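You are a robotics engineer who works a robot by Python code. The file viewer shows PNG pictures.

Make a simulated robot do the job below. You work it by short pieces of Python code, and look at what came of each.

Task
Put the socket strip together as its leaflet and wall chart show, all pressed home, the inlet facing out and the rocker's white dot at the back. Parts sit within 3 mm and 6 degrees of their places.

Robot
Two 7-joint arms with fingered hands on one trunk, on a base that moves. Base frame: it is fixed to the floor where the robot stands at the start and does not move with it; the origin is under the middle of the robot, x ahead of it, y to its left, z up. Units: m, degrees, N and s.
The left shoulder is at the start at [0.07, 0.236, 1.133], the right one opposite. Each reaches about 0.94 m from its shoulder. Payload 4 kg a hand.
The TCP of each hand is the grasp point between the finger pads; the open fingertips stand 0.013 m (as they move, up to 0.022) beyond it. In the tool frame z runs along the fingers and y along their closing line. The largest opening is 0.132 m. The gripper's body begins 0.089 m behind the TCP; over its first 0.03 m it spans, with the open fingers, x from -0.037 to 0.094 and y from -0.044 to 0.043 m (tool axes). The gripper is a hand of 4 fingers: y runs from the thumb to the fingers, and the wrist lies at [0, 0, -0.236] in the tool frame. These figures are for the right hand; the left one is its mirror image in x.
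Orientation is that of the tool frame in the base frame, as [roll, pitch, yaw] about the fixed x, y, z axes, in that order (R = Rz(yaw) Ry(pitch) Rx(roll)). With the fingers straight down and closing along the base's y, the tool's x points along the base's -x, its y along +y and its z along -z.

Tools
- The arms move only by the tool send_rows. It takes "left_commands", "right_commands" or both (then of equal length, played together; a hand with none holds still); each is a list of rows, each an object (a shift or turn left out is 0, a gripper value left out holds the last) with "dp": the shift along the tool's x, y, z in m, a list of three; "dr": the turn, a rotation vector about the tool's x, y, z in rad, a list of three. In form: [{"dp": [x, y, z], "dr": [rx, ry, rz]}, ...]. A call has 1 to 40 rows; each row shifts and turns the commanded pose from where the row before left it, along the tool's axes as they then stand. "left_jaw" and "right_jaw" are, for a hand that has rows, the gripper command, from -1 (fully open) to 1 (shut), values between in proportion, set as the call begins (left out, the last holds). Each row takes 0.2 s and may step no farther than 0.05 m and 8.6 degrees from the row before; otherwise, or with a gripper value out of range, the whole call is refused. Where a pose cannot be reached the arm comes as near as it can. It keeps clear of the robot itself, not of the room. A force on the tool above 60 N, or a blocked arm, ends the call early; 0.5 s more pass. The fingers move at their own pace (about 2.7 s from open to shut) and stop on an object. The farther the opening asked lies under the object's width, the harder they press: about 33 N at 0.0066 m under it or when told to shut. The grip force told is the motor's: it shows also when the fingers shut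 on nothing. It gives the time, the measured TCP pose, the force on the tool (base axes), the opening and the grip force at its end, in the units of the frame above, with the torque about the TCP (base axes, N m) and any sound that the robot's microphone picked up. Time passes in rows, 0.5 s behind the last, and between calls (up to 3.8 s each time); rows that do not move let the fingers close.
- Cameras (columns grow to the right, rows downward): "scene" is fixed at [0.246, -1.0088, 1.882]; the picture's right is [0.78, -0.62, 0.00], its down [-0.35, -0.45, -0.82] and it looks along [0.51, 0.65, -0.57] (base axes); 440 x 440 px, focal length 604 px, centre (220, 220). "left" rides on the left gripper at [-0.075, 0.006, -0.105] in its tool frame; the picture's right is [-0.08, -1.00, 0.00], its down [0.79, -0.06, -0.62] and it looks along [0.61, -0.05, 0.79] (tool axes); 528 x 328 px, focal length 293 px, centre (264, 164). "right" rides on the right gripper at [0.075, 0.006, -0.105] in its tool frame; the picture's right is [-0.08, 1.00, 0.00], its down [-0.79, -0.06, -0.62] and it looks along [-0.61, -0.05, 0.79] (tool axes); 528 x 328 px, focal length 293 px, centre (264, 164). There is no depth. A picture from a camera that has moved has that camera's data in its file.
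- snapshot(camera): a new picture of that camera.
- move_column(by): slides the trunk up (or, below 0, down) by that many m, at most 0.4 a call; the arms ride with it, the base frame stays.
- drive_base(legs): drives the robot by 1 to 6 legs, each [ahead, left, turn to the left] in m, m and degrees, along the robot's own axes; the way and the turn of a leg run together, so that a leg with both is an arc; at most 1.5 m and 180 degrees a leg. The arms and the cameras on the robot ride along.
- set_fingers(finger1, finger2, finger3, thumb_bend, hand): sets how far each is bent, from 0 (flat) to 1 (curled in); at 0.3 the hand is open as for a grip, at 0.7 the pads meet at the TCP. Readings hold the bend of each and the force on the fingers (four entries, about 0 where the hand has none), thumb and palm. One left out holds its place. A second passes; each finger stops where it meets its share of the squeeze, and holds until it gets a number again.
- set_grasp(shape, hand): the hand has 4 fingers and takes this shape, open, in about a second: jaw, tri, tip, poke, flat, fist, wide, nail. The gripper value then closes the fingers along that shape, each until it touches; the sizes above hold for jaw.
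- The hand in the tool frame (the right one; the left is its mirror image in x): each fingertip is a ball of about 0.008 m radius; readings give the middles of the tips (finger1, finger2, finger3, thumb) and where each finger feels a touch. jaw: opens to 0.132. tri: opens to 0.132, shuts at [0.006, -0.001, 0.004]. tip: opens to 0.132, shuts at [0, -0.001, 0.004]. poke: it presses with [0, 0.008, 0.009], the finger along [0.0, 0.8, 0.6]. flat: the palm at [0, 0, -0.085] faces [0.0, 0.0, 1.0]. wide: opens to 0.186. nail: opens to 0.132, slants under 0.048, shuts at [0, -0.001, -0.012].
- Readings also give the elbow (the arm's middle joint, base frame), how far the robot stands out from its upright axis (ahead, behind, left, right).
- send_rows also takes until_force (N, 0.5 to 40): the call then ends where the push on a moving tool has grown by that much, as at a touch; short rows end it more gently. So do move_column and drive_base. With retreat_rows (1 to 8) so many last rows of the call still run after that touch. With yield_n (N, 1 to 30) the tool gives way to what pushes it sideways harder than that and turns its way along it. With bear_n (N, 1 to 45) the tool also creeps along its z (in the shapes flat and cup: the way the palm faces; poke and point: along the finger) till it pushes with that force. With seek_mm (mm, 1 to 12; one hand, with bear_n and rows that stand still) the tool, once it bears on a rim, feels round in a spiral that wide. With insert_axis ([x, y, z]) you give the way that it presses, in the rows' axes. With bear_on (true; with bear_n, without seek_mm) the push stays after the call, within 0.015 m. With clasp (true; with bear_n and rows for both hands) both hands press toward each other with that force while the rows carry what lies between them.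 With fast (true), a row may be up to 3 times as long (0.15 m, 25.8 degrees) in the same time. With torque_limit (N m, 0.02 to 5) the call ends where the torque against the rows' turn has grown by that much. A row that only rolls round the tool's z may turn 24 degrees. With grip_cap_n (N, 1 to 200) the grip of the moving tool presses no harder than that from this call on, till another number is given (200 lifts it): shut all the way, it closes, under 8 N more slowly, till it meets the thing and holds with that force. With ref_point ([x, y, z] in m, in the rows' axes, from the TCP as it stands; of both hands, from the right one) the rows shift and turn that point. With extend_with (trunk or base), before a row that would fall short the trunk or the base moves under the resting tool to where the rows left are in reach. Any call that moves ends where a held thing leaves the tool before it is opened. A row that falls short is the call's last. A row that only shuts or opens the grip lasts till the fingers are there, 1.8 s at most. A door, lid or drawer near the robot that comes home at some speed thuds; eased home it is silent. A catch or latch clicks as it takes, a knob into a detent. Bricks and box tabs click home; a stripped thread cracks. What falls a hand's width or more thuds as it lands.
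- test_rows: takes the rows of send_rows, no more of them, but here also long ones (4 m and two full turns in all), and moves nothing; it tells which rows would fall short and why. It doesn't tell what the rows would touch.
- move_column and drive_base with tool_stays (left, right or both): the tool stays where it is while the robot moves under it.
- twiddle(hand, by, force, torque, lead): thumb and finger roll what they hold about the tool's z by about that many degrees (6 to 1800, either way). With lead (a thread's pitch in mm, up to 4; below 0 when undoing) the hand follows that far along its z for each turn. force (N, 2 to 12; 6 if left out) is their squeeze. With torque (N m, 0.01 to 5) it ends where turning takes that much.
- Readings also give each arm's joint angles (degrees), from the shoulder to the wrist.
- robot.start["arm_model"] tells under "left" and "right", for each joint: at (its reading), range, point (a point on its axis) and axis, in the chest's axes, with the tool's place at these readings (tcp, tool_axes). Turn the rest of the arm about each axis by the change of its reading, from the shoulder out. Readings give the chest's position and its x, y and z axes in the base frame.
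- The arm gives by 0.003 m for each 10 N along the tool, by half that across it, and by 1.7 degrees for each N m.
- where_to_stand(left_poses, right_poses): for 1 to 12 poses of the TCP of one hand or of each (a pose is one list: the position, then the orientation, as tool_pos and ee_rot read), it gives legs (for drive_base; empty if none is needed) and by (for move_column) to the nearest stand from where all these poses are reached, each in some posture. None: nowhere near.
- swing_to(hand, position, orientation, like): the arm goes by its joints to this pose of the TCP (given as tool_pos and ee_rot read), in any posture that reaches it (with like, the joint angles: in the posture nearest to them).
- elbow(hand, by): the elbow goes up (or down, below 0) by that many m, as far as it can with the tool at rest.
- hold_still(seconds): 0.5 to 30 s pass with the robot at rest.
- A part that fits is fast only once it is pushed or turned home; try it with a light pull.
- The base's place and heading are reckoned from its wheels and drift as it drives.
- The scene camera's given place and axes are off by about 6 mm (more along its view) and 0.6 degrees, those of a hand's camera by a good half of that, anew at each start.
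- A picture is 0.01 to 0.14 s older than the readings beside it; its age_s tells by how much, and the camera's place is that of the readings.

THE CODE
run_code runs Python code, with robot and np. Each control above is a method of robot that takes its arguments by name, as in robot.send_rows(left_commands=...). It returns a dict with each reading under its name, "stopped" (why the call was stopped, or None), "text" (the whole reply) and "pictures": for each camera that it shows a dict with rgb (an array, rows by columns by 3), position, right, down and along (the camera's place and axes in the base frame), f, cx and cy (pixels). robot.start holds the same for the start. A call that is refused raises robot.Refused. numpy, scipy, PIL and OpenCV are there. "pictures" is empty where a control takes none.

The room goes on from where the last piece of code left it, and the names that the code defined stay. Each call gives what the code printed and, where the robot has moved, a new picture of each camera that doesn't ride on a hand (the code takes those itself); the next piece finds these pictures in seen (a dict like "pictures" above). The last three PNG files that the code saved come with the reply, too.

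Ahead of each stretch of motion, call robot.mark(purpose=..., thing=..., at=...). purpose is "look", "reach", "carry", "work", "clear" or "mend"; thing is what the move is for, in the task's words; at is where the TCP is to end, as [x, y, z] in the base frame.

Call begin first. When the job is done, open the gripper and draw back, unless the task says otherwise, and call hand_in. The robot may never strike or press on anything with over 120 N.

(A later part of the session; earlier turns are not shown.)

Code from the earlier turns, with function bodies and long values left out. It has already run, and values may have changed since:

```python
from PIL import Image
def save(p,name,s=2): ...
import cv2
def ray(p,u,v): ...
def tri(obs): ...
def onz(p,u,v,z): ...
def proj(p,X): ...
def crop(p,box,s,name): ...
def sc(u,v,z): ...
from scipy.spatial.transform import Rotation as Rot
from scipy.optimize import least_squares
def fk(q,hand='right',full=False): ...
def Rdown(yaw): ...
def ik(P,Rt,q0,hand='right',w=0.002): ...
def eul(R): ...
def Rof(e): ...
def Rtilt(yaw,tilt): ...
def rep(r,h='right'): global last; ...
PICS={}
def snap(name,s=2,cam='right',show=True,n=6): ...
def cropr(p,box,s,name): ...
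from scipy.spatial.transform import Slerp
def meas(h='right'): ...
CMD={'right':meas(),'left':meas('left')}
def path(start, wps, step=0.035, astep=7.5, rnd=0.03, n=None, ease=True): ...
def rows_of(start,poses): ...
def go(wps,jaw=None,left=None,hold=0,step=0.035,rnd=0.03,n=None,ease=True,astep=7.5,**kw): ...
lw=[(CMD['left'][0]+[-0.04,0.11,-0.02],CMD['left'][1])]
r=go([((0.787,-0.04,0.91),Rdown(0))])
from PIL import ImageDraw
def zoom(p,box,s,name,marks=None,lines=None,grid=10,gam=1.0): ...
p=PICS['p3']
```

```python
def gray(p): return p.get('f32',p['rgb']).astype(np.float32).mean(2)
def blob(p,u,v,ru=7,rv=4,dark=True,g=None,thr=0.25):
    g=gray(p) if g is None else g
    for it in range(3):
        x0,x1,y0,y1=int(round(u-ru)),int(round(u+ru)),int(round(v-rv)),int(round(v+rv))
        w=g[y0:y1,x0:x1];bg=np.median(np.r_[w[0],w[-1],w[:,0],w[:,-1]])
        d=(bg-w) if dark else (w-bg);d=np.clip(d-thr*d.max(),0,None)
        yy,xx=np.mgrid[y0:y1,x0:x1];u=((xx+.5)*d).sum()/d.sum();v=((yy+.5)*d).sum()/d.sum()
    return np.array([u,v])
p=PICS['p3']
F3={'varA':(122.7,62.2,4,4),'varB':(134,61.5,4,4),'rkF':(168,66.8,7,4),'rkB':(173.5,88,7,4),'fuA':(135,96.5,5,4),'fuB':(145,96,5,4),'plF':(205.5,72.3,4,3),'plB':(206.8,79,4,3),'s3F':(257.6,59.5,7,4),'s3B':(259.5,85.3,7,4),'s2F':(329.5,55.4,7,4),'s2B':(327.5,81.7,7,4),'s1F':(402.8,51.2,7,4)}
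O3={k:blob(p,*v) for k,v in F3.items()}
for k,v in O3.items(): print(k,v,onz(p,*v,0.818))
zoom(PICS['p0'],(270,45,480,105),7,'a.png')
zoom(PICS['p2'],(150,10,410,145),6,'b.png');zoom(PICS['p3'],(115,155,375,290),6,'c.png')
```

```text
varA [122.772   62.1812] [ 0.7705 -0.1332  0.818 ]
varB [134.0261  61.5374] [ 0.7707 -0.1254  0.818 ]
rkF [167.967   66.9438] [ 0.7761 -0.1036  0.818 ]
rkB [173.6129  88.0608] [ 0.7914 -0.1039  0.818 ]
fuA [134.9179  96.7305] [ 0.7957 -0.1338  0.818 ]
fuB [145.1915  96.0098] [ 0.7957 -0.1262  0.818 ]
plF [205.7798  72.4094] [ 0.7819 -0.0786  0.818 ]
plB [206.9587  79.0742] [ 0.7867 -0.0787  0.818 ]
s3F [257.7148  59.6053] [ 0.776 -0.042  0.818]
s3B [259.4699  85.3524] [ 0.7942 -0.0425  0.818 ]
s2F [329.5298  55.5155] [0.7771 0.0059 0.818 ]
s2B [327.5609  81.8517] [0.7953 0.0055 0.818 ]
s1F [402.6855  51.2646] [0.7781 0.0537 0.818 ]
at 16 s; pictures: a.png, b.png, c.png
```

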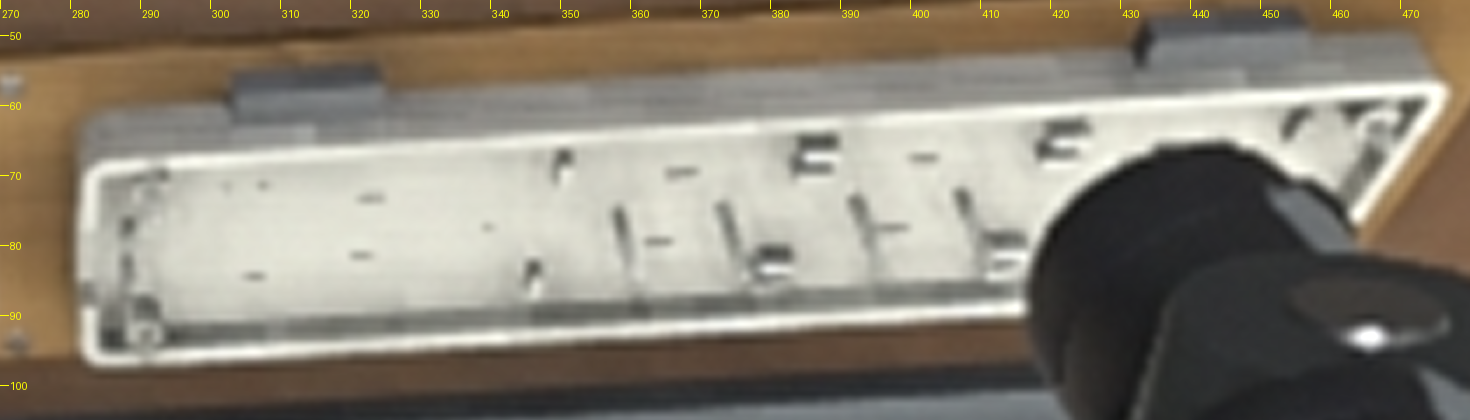

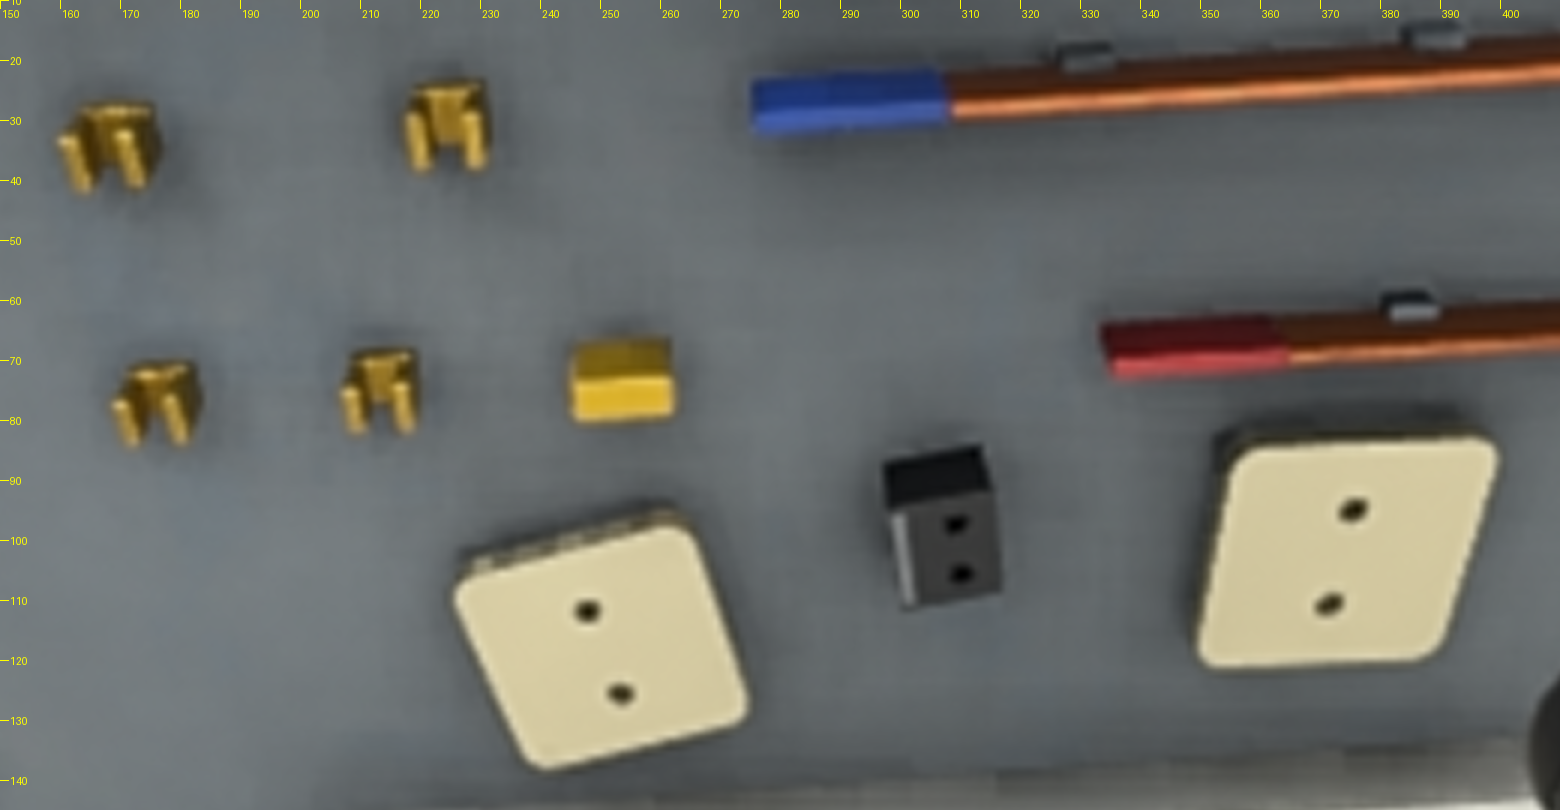

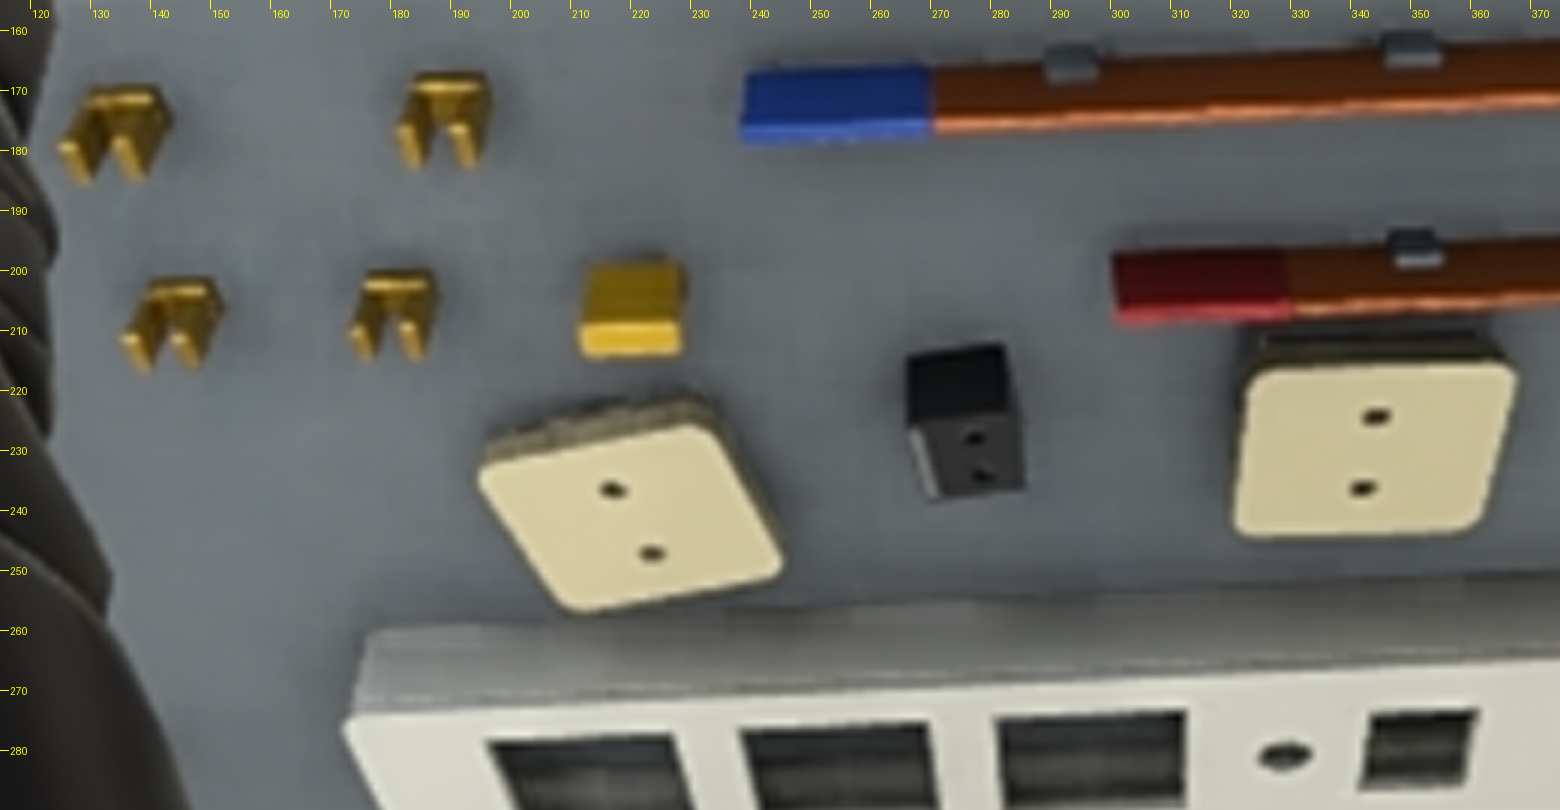

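```python
p0,p2,p3=PICS['p0'],PICS['p2'],PICS['p3']
for k,(u,v,ru,rv) in {'rkF':(323,73.2,4,2),'rkB':(321.5,81.4,4,2),'s3F':(367.2,69.6,4,2),'s3B':(364,79.4,4,2),'s2F':(402,67.5,4,2)}.items():
    o=blob(p0,u,v,ru,rv);print(k,tri([(p0,*o),(p3,*O3[k])]))
for k,(a,b) in {'fp2a':((247.8,111.7),(217,236.5)),'fp2b':((253.5,125.5),(223.6,247.2)),'fp1a':((375.5,95),(344.3,224.3)),'fp1b':((371.5,110.7),(342.2,236.3)),'ina':((309.2,97.2),(277.5,228)),'covhole':((354,164.3),(329,281))}.items():
    rr=(7,5) if k=='covhole' else (4,3)
    print(k,tri([(p2,*blob(p2,*a,*rr)),(p3,*blob(p3,*b,*rr))]))
for k,(a,b) in {'c2 prongL':((219.4,33.3),(183.2,179)),'c2 prongR':((228.9,33),(192.5,178.7)),'c2 base front':((224.5,23.7),(190,167.5)),'fuse top':((253.8,76.3),(220,211.3)),'fuse base':((253.5,66.8),(221,198.3)),'blue top':((307.8,28),(270,175.8)),'blue bot':((307.7,21.7),(270,165.7))}.items():
    print(k,tri([(p2,*a),(p3,*b)]))
robot.mark(purpose='reach',thing='brass contact clip',at=[0.872,-0.115,0.832])
r=rep(robot.set_grasp(shape='tip',hand='right'));print(r['right_fingertips'],r['right_bend'])
```

```text
rkF (array([ 0.7813, -0.1092,  0.8029]), [0.0002, 0.0002])
rkB (array([ 0.798 , -0.1097,  0.8026]), [0.0004, 0.0004])
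s3F (array([ 0.7815, -0.0431,  0.802 ]), [0.0004, 0.0004])
s3B (array([ 0.8038, -0.0449,  0.7982]), [0.0018, 0.0018])
s2F (array([0.7827, 0.0085, 0.802 ]), [0.0005, 0.0005])
fp2a (array([ 0.9589, -0.1021,  0.8191]), [0.0004, 0.0004])
fp2b (array([ 0.9774, -0.098 ,  0.8193]), [0.0004, 0.0004])
fp1a (array([0.9501, 0.0312, 0.8183]), [0.0003, 0.0003])
fp1b (array([0.9692, 0.0304, 0.8185]), [0.0002, 0.0002])
ina (array([ 0.9438, -0.0374,  0.8239]), [0.0001, 0.0001])
covhole (array([1.0401, 0.0191, 0.828 ]), [0.0002, 0.0002])
c2 prongL (array([ 0.8751, -0.1173,  0.8201]), [0.0004, 0.0004])
c2 prongR (array([ 0.8756, -0.1091,  0.8198]), [0.0005, 0.0005])
c2 base front (array([ 0.8715, -0.1129,  0.8086]), [0.0002, 0.0002])
fuse top (array([ 0.917 , -0.0914,  0.8219]), [0.0004, 0.0004])
fuse base (array([ 0.9148, -0.0918,  0.8065]), [0.0004, 0.0004])
blue top (array([ 0.877 , -0.0404,  0.8204]), [0.0002, 0.0002])
blue bot (array([ 0.8758, -0.0396,  0.8081]), [0.0008, 0.0008])
t 17.0 stop: None | pos [0.786, -0.0378, 0.9114] [-179.8, 0.2, 180.0] F [-0.4, -0.8, 0.6] T [-0.01, -0.02, 0.01] gap 0.132 grip 0.2
[[0.0232, 0.1006, -0.0103], [0.0001, 0.0735, 0.0047], [-0.0234, 0.1016, -0.0104], [0.0002, -0.0766, 0.0034]] [0.03, 0.3, 0.02, 0.26]
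at 17 s; pictures: scene
```

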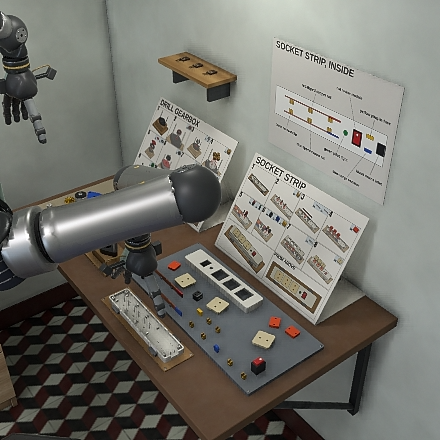

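```python
ZF=0.809
W={k:onz(p3,*v,ZF) for k,v in O3.items()}
c=(W['s2F']+W['s2B'])/2
pts=np.array([(W['s2F']+W['s2B'])/2,(W['s3F']+W['s3B'])/2,(W['rkF']+W['rkB'])/2,(W['plF']+W['plB'])/2])
d=pts[0]-pts[2];yaw=np.degrees(np.arctan2(-d[0],d[1]));print('yaw',yaw,c)
Rs=Rot.from_euler('z',yaw,degrees=True).as_matrix()
toS=lambda X:(Rs.T@(np.array(X)-c))*1000
for k in W: print(k,toS(W[k]).round(2))
def vert(p,b,t,z0):
    B=onz(p,*b,z0);s=least_squares(lambda h:proj(p,B+[0,0,h[0]])-np.array(t),[0.01]);return B,s.x[0]*1000,s.fun
for k,(b,t) in {'post3a':((243.7,73.6),(242.3,84)),'post3b':((273.9,71.8),(274.8,82.3)),'post2a':((313.1,69.8),(317,81)),'post2b':((344.2,68),(350.4,79)),'post1a':((384,65.8),(394,77.5)),'inpinA':((99.8,74.8),(95,79.5)),'inpinB':((104.8,88),(99.5,92.8)),'bossB':((116.5,107),(110,114.5)),'bossB shoulder':((116.5,107),(113.5,110.8)),'fork':((356.7,83),(358.6,85.8))}.items():
    B,h,res=vert(p3,b,t,ZF);print(k,toS(B).round(1),round(h,1),res.round(1))
for h in [0.008,0.010,0.012,0.014]:
    print(h,[toS(onz(p3,u,v,ZF+h)).round(1)[:2] for u,v in [(230,34.2),(230,39.2),(230,111.8),(230,115.5),(72,62),(77.7,62),(475.5,52),(469.5,52)]])
print('forks',[toS(onz(p3,u,v,ZF+0.006)).round(1)[:2] for u,v in [(294.4,47.3),(294.2,55.5),(293.8,90.8),(293.8,98),(370.5,42.5),(369,51.2),(363.6,87),(362.3,94.4),(218.2,55.5),(224.5,97.5),(442,42.7)]])
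snap('p3b',2)
```

```text
yaw -1.2932648434600242 [0.7897 0.0074 0.809 ]
varA [ -13.13 -145.52    0.  ]
varB [ -13.13 -137.42    0.  ]
rkF [  -7.98 -114.47    0.  ]
rkB [   7.98 -114.39    0.  ]
fuA [  13.22 -145.62    0.  ]
fuB [  13.08 -137.61    0.  ]
plF [ -2.51 -88.22   0.  ]
plB [  2.48 -88.26   0.  ]
s3F [ -9.56 -50.13   0.  ]
s3B [  9.45 -50.17   0.  ]
s2F [-9.56 -0.05  0.  ]
s2B [9.56 0.05 0.  ]
s1F [-9.63 50.01  0.  ]
post3a [ -0.1 -61.    0. ] 18.7 [-0.2 -0. ]
post3b [ -0.2 -39.1   0. ] 19.1 [-0.2  0. ]
post2a [ -0.1 -11.    0. ] 20.4 [ 0.1 -0. ]
post2b [-0.1 11.1  0. ] 20.0 [ 0.2 -0.1]
post1a [-0.1 39.1  0. ] 21.1 [ 0.3 -0.3]
inpinA [  -5.1 -165.5    0. ] 8.1 [-0.3 -0.4]
inpinB [   5.  -165.8    0. ] 8.7 [0.1 0.1]
bossB [  20.9 -162.9    0. ] 12.2 [0. 0.]
bossB shoulder [  20.9 -162.9    0. ] 6.1 [-0.2 -0.2]
fork [11.7 21.6  0. ] 5.2 [-0.1  0.1]
0.008 [array([-29.4, -66.4]), array([-26.3, -66.8]), array([ 25.8, -73.5]), array([ 29., -74.]), array([ -17.7, -175.9]), array([ -17.5, -172.1]), array([-9.1, 94.7]), array([-9.3, 90.8])]
0.01 [array([-29.9, -66.1]), array([-26.9, -66.5]), array([ 24.8, -73.2]), array([ 27.9, -73.6]), array([ -18.3, -174.6]), array([ -18.1, -170.8]), array([-9.8, 93.4]), array([-10. ,  89.4])]
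0.012 [array([-30.4, -65.9]), array([-27.4, -66.3]), array([ 23.7, -72.9]), array([ 26.8, -73.3]), array([ -19. , -173.2]), array([ -18.7, -169.4]), array([-10.5,  92. ]), array([-10.7,  88.1])]
0.014 [array([-30.9, -65.6]), array([-27.9, -66. ]), array([ 22.7, -72.6]), array([ 25.7, -73. ]), array([ -19.6, -171.9]), array([ -19.4, -168.1]), array([-11.2,  90.6]), array([-11.4,  86.8])]
forks [array([-18.3, -25. ]), array([-12.9, -25.1]), array([ 12.5, -25.2]), array([ 18.2, -25.2]), array([-18.5,  25. ]), array([-12.9,  24.9]), array([12.4, 25.1]), array([18.1, 25.1]), array([-15.8, -76.4]), array([ 14.9, -76.4]), array([-15.7,  71.8])]
at 17 s; pictures: p3b.png
```

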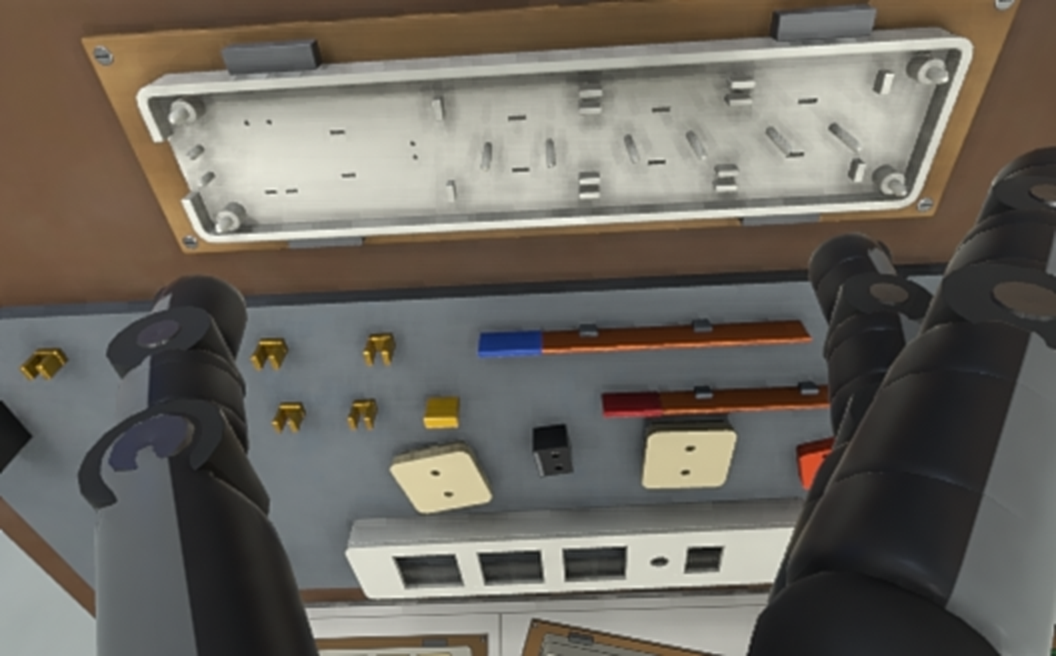

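```python
def jawv(gap): return float(np.clip(1-gap/0.066,-1,1))
r=go([((0.85,-0.10,0.885),Rdown(-1)),((0.8765,-0.115,0.853),Rdown(-1.3))],jaw=jawv(0.026),n=10)
print(r['right_fingertips'],r['right_bend'])
p=snap('p4',3)
```

```text
t 19.7 stop: None | pos [0.8755, -0.1156, 0.8541] [-179.9, -0.1, 178.6] F [0.4, 0.1, -0.4] T [0.03, -0.04, 0.02] gap 0.025 grip 0.1
   meas-cmd mm [-1.  -0.6  1.1] deg [-0.1  0.1 -0.1]
[[0.0221, 0.098, -0.0082], [-0.0004, 0.0162, 0.0036], [-0.023, 0.0978, -0.008], [0.0003, -0.0229, 0.0029]] [0.04, 0.66, 0.04, 0.61]
at 20 s; pictures: scene, p4.png
```

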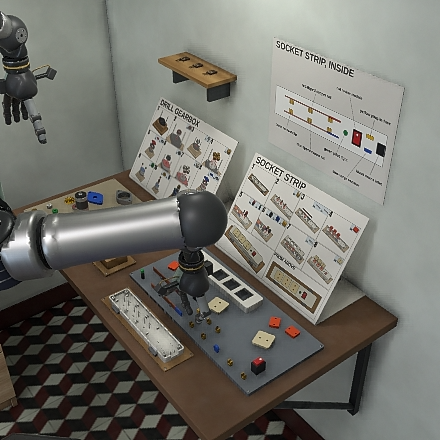

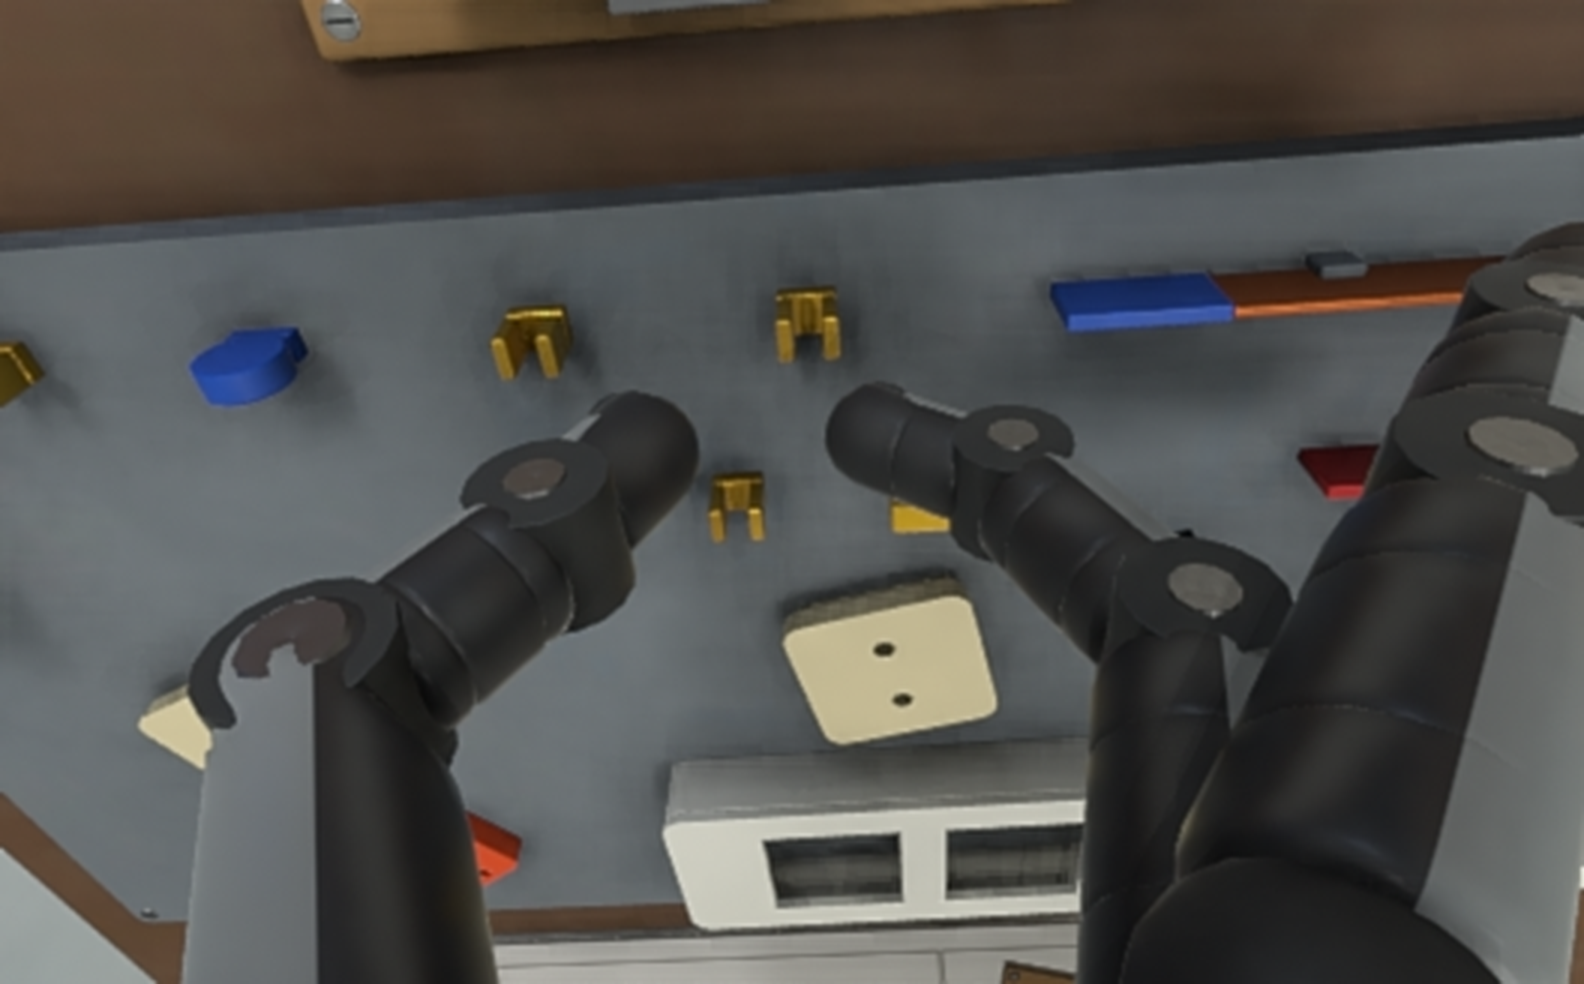

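```python
from scipy.ndimage import map_coordinates
def samp(g,u,v): return map_coordinates(g,[np.asarray(v)-.5,np.asarray(u)-.5],order=1,mode='nearest')
def ballfit(p,u,v,r,a0,a1,rad=0.008):
    g=gray(p);E=[]
    for a in np.radians(np.linspace(a0,a1,30)):
        t=np.linspace(r-4,r+4,81);s=samp(g,u+t*np.cos(a),v+t*np.sin(a));ds=np.gradient(cv2.GaussianBlur(s[None].astype(np.float32),(0,0),4)[0]);k=np.argmax(ds)
        E.append((u+t[k]*np.cos(a),v+t[k]*np.sin(a)))
    E=np.array(E);D=np.c_[(E[:,0]-264)/p['f'],(E[:,1]-164)/p['f'],np.ones(len(E))];D/=np.linalg.norm(D,axis=1)[:,None]
    def f(x):
        c=np.array([x[0],x[1],1]);c/=np.linalg.norm(c);return (np.arccos(D@c)-x[2])*p['f']
    s=least_squares(f,[(u-264)/p['f'],(v-164)/p['f'],r/p['f']],loss='soft_l1',f_scale=.2)
    return np.array([264+s.x[0]*p['f'],164+s.x[1]*p['f']]),s.x[2],np.std(s.fun),E
p=PICS['p4']
a=ballfit(p,293.5,146,18,100,250);b=ballfit(p,213,150,19.5,-95,50)
for x,t in ((a,p['tips'][1]),(b,p['tips'][3])):
    X=p['tp']+p['tR']@np.array(t);print(x[:3],'pred',proj(p,X),'dist',np.linalg.norm(X-p['position']),'radius',np.sin(x[1])*np.linalg.norm(X-p['position']))
zoom(p,(150,85,370,200),6,'a.png',marks=list(a[3])+list(b[3])+[a[0],b[0]])
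zoom(p,(250,88,290,128),25,'b.png',grid=5,gam=.8)
zoom(p,(155,92,195,132),25,'c.png',grid=5,gam=.8)
```

```text
(array([292.189 , 145.3912]), np.float64(0.05762208604540827), np.float64(0.21601189155231648)) pred [299.814  145.6024] dist 0.13097670126840533 radius 0.007542974970257776
(array([212.5481, 151.3707]), np.float64(0.06862215770907239), np.float64(0.26525672370087705)) pred [212.145  150.8012] dist 0.13282199305030828 radius 0.00910738004926682
at 20 s; pictures: a.png, b.png, c.png
```

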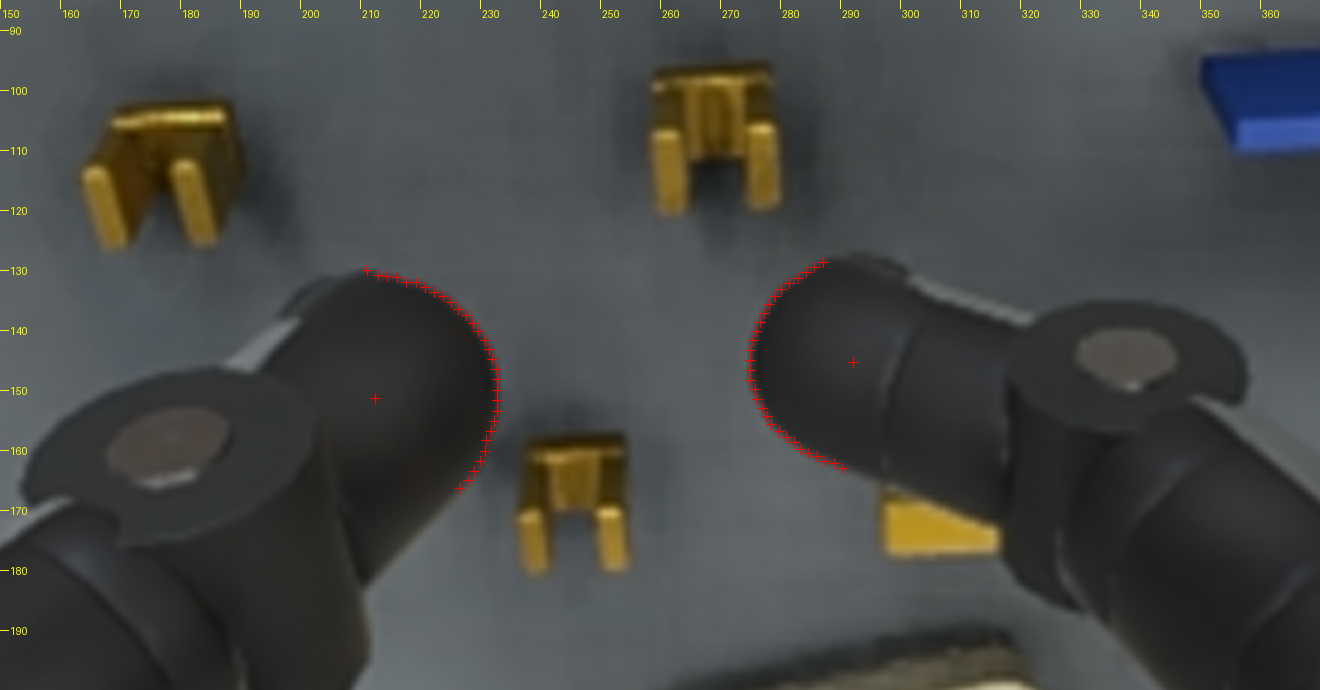

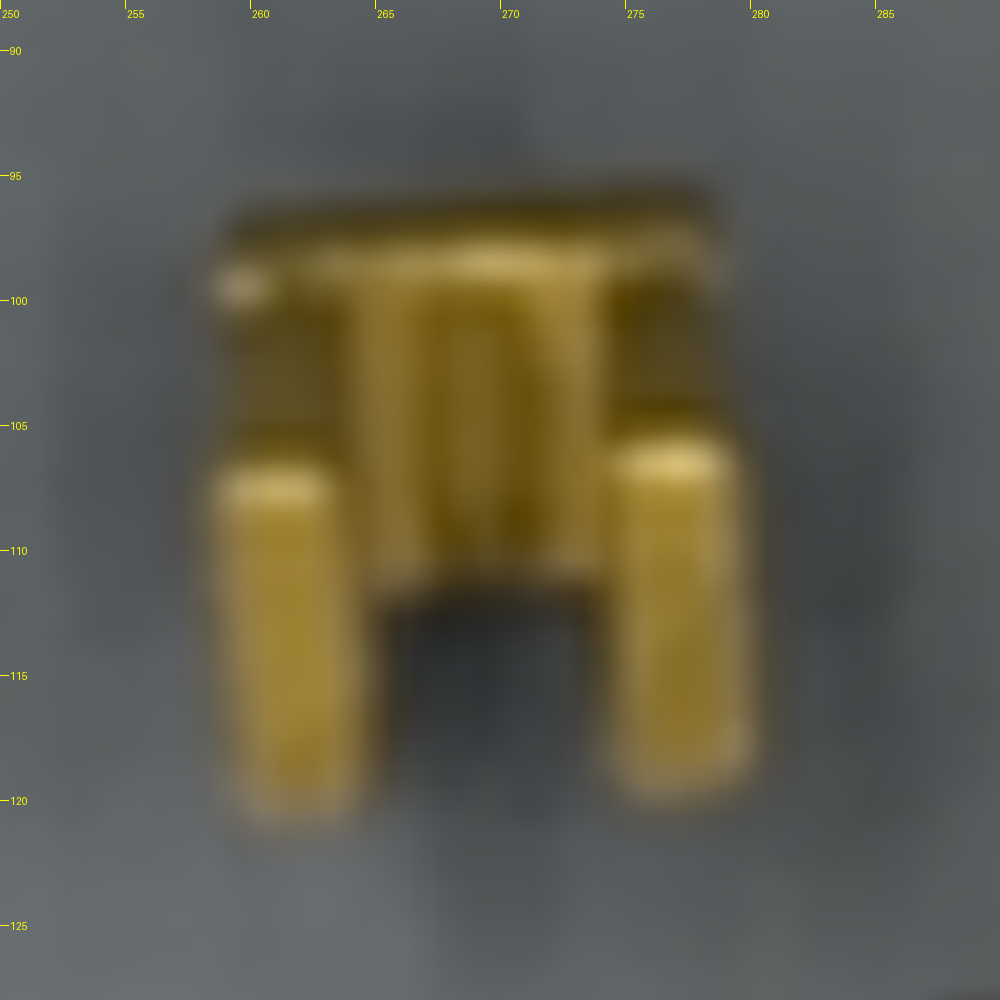

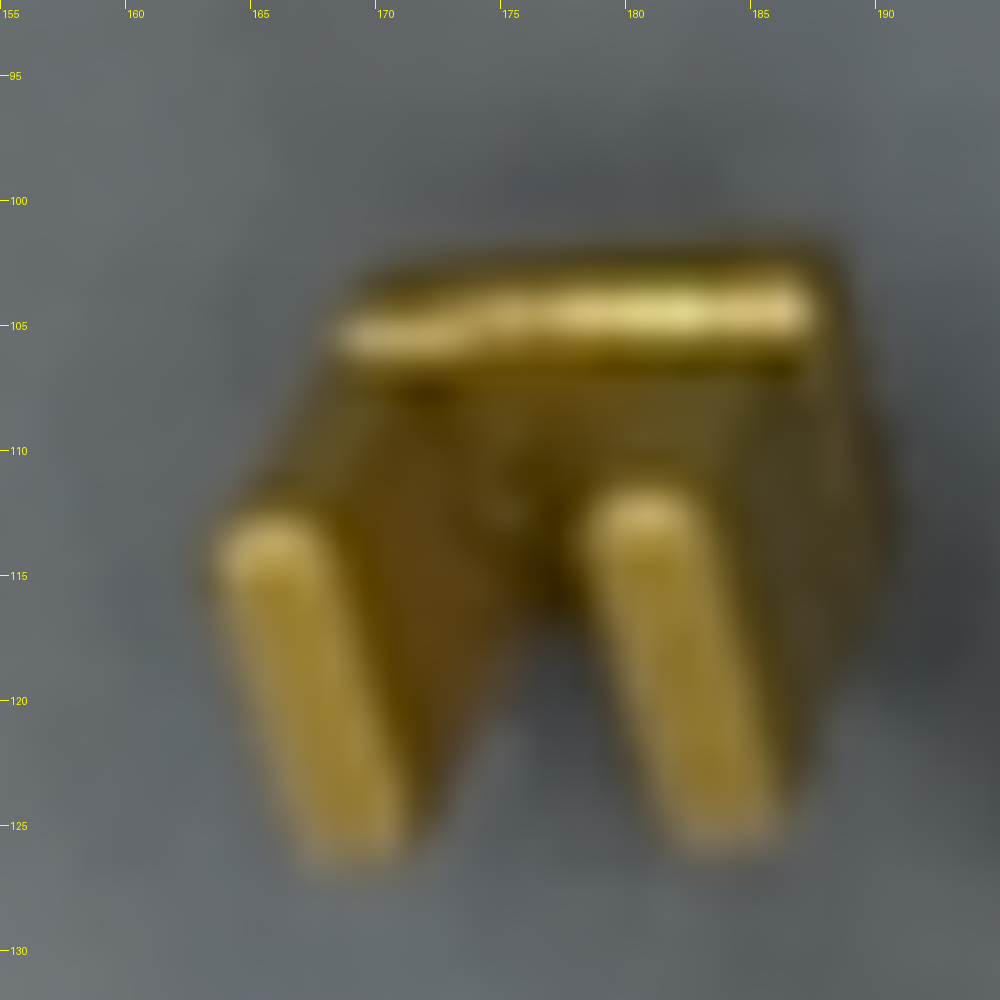

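```python
q=PICS['p3b']
a=ballfit(q,425,135.5,20,130,280);b=ballfit(q,101,159,22,-110,20)
for x,t in ((a,q['tips'][1]),(b,q['tips'][3])):
    X=q['tp']+q['tR']@np.array(t);print(x[:3],'pred',proj(q,X),'dist',np.linalg.norm(X-q['position']),'radius',np.sin(x[1])*np.linalg.norm(X-q['position']))
p=PICS['p4'];print(p['tR'].T@(p['position']-p['tp']),p['tR'].T@p['right'],p['tR'].T@p['along'])
for k,(a2,a3,a4) in {'c2 prongL':((219.4,33.3),(183.2,179),(261.7,113.7)),'c2 prongR':((228.9,33),(192.5,178.7),(277.2,112.8)),'c2 base front':((224.5,23.7),(190,167.5),(268.7,95.9))}.items():
    print(k,tri([(p2,*a2),(p3,*a3),(p,*a4)]),tri([(p3,*a3),(p,*a4)]))
for k,(a,b,c4) in {'fp2a':((247.8,111.7),(217,236.5),(294.5,216.3)),'fp2b':((253.5,125.5),(223.6,247.2),(301,233))}.items():
    o=[(p2,*blob(p2,*a,4,3)),(p3,*blob(p3,*b,4,3)),(p,*blob(p,*c4,6,4))];print(k,tri(o),tri(o[1:]),tri(o[::2]))
for k,uv in {'L0':(261,106.6),'L1':(262.2,120.7),'R0':(276.9,105.6),'R1':(277.5,119.8),'Lout':(259,113.7),'Rout':(279.8,112.8)}.items(): print(k,onz(p,*uv,0.820))
zoom(q,(385,100,485,180),8,'a.png',marks=list(a and [])+[proj(q,q['tp']+q['tR']@np.array(q['tips'][1]))])
```

```text
(array([426.0046, 136.523 ]), np.float64(0.057149313769216815), np.float64(0.6474242877199977)) pred [432.164  134.9239] dist 0.14949150372847503 radius 0.008538687126016839
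(array([ 99.2805, 159.5276]), np.float64(0.0642827817454197), np.float64(0.20502356132651622)) pred [101.0126 158.2796] dist 0.15500200689506494 radius 0.009957099291411347
[ 0.0741  0.0061 -0.1037] [-0.0777  0.997   0.0004] [-0.6137 -0.0481  0.7881]
c2 prongL (array([ 0.8746, -0.1169,  0.8209]), [0.0004, 0.0006, 0.0004]) (array([ 0.8736, -0.1166,  0.8221]), [0.0004, 0.0004])
c2 prongR (array([ 0.8751, -0.1087,  0.8206]), [0.0004, 0.0006, 0.0003]) (array([ 0.8741, -0.1085,  0.8218]), [0.0003, 0.0003])
c2 base front (array([ 0.8708, -0.1126,  0.8094]), [0.0005, 0.0002, 0.0005]) (array([ 0.8697, -0.1122,  0.8108]), [0.0, 0.0])
fp2a (array([ 0.9593, -0.1022,  0.8184]), [0.0005, 0.0005, 0.0005]) (array([ 0.9574, -0.1021,  0.8198]), [0.0003, 0.0003]) (array([ 0.9612, -0.1021,  0.8161]), [0.0, 0.0])
fp2b (array([ 0.9781, -0.0982,  0.8183]), [0.0005, 0.0005, 0.0005]) (array([ 0.9764, -0.0983,  0.8195]), [0.0003, 0.0003]) (array([ 0.98  , -0.0981,  0.8161]), [0.0001, 0.0001])
L0 [ 0.8709 -0.1165  0.82  ]
L1 [ 0.8792 -0.1167  0.82  ]
R0 [ 0.8712 -0.1082  0.82  ]
R1 [ 0.8795 -0.1085  0.82  ]
Lout [ 0.8749 -0.118   0.82  ]
Rout [ 0.8755 -0.107   0.82  ]
at 20 s; pictures: a.png
```

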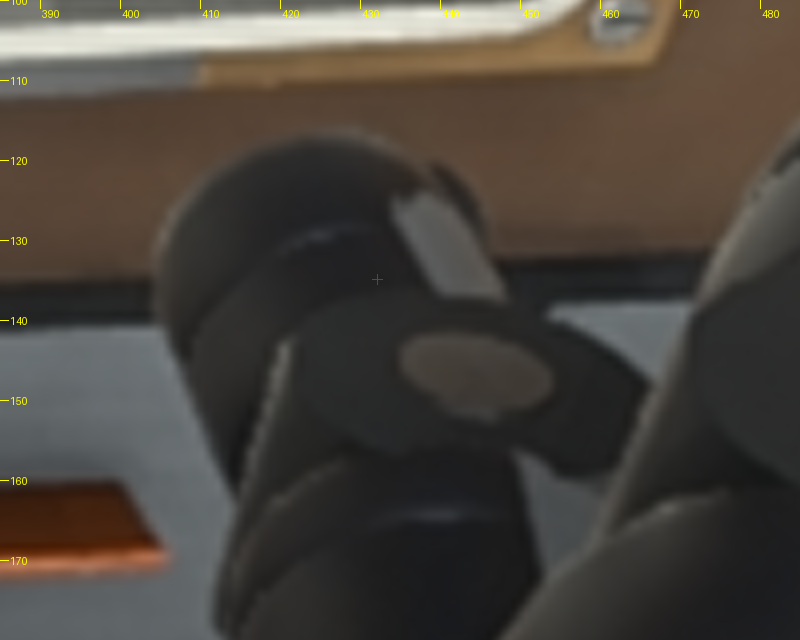

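```python
CO=np.array([0.0745,0.0058,-0.1045])
_r=np.array([-0.079,0.9969,0.0]);_a=np.array([-0.614,-0.0485,0.7878]);_a/=np.linalg.norm(_a);_r-=_a*(_r@_a);_r/=np.linalg.norm(_r)
CR=np.c_[_r,np.cross(_a,_r),_a]
def camR(p): return np.c_[p['right'],p['down'],p['along']]
def toolpose(p):
    U,_,Vt=np.linalg.svd(camR(p)@CR.T);R=U@Vt;return np.array(p['position'])-R@CO,R
def rel(p,P,R):
    # commanded pose that brings the camera-implied tool pose of picture p to (P,R)
    tp,tR=toolpose(p);c=p['cmd'];return c[0]+(np.array(P)-tp),R@tR.T@c[1]
_snap=snap
def snap(*a,**k):
    p=_snap(*a,**k);p['cmd']=(CMD['right'][0].copy(),CMD['right'][1].copy());return p
PICS['p4']['cmd']=CMD['right'];p=PICS['p4']
print(toolpose(p)[0],eul(toolpose(p)[1]))
P,R=np.array([0.8745,-0.1091,0.838]),Rdown(-1.6)
tgt=(P+(CMD['right'][0]-toolpose(p)[0]),R)
r=go([tgt,(tgt[0]+[0,0,-0.025],R)],step=0.005,rnd=0.005,ease=False,until_force=2)
print(r['text'])
p=snap('p5',3);print(toolpose(p)[0])
```

```text
[ 0.8759 -0.1153  0.8532] [-179.8728   -0.1273  178.6713]
t 21.9 stop: stopped in row 8 (right hand): the force on the tool changed by as much as was asked; the commanded pose now lies on the row's line, as far along as the tool got | pos [0.8735, -0.1085, 0.8244] [-179.9, 0.0, 178.6] F [-0.9, -0.2, -0.5] T [0.0, 0.01, -0.01] gap 0.0256 grip 0.1
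   meas-cmd mm [-1.6  0.3 11.6] deg [-0.1  0.   0.2]
time_s: 21.9
left_tool_pos: [0.7307, 0.3623, 1.2164]
left_ee_rot: [180.0, -0.1, -179.5]
left_contact_force: [0.0, 0.0, 0.1]
left_ft_torque: [0.03, 0.01, 0.0]
left_finger_gap: 0.1316
left_grip_force: 0.0
left_shape: jaw
left_bend: [0.3, 0.3, 0.3, 0.3]
left_finger forces: [0.0, 0.0, 0.1, 0.0, 0.0, 0.1]
left_fingertips: [[-0.0237, 0.0742, 0.0044], [-0.0002, 0.0738, 0.0047], [0.0231, 0.0741, 0.0052], [-0.0001, -0.076, 0.0036]]
left_joint angles: [167.0, 47.9, -125.1, 130.2, -83.5, 52.9, -110.6]
left_elbow: [0.5284, 0.5866, 1.4982]
right_tool_pos: [0.8735, -0.1085, 0.8244]
right_ee_rot: [-179.9, 0.0, 178.6]
right_contact_force: [-0.9, -0.2, -0.5]
right_ft_torque: [0.0, 0.01, -0.01]
right_finger_gap: 0.0256
right_grip_force: 0.1
right_shape: tip
right_bend: [0.04, 0.62, 0.01, 0.62]
right_finger forces: [0.0, 0.1, 0.0, 0.1, 0.0, 0.0]
right_fingertips: [[0.0221, 0.098, -0.0082], [-0.0008, 0.021, 0.0052], [-0.0231, 0.1026, -0.0124], [-0.0008, -0.0237, 0.0044]]
right_joint angles: [98.5, 38.0, -124.3, 106.2, -60.4, -1.4, 67.7]
right_elbow: [0.7494, -0.3187, 1.2805]
right joints allow a turn about the tool's z of: [110.0, -240.0]
trunk travel left (down, up): [-0.735, 0.205]
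robot x, y, heading: [0.384, 0.1053, 0.3]
stands out: [0.542, 0.288, 0.556, 0.51]
chest position: [0.3897, 0.1076, 1.2565]
chest axes: [[1.0, 0.0066, -0.003], [-0.0066, 1.0, -0.0001], [0.003, 0.0002, 1.0]]
stopped in row 8 (right hand): the force on the tool changed by as much as was asked; the commanded pose now lies on the row's line, as far along as the tool got
[ 0.8733 -0.1089  0.8254]
at 22 s; pictures: scene, p5.png
```

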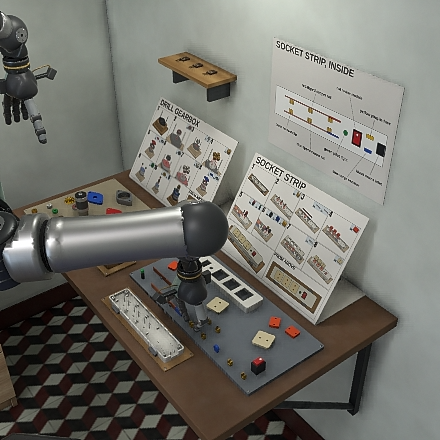

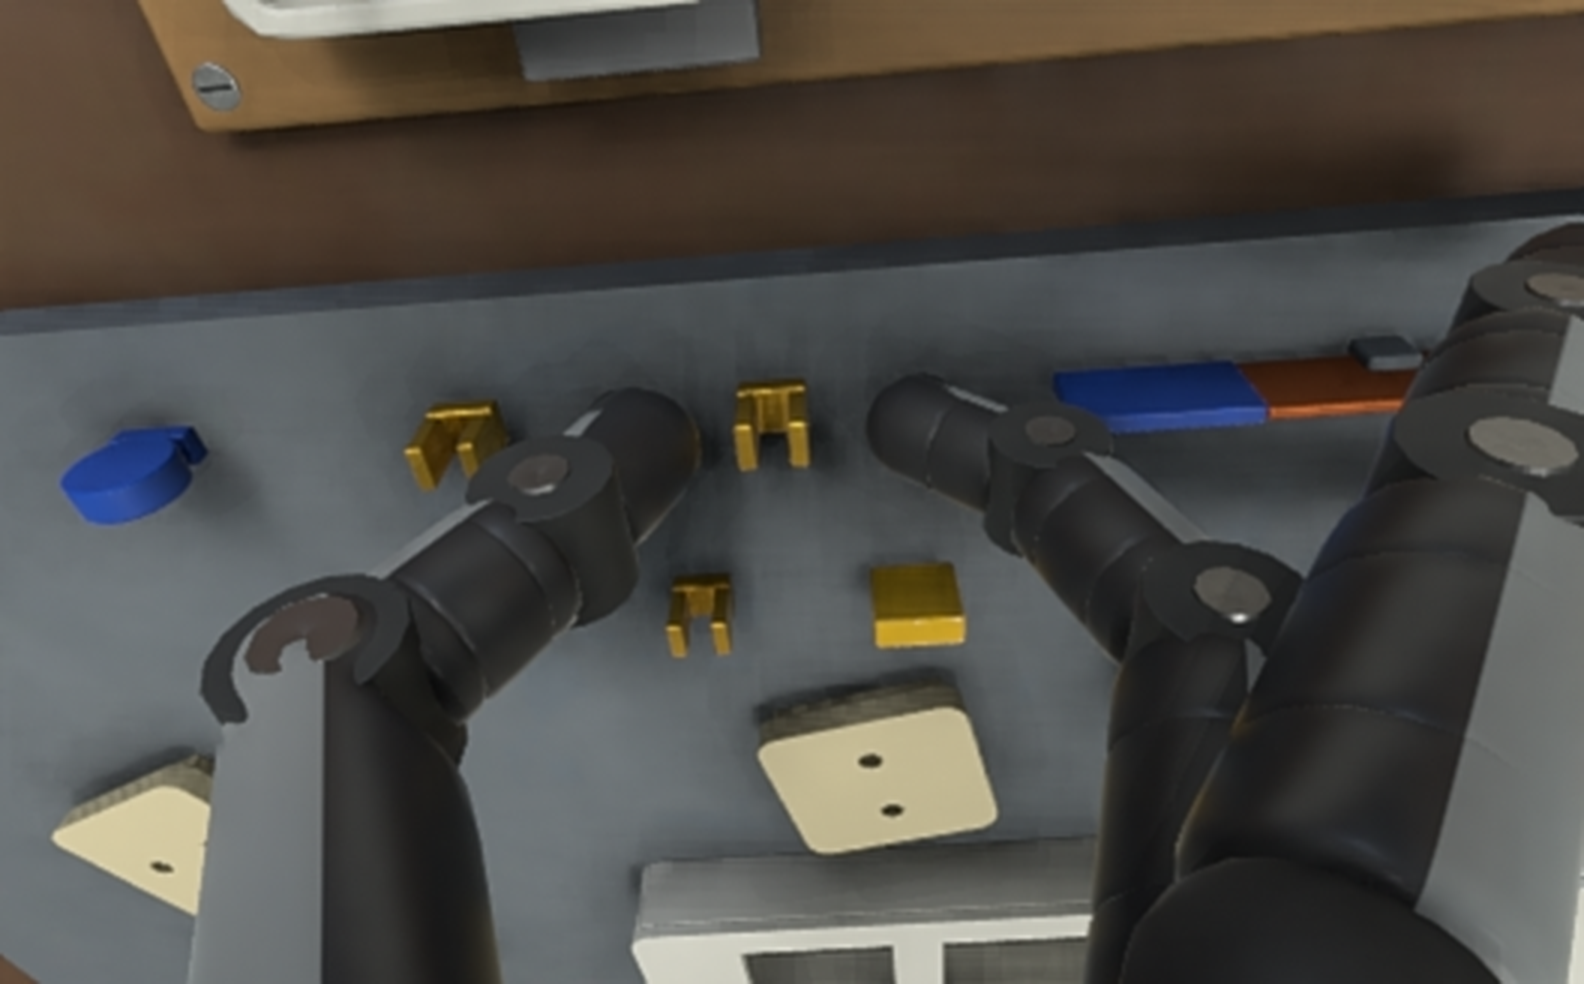

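```python
p4,p5=PICS['p4'],PICS['p5']
zoom(p5,(190,110,340,230),9,'a.png',grid=10,gam=.8)
zoom(p5,(50,0,110,50),12,'b.png',grid=10);zoom(p4,(90,0,150,30),12,'c.png',grid=10)
```

```text
at 22 s; pictures: a.png, b.png, c.png
```

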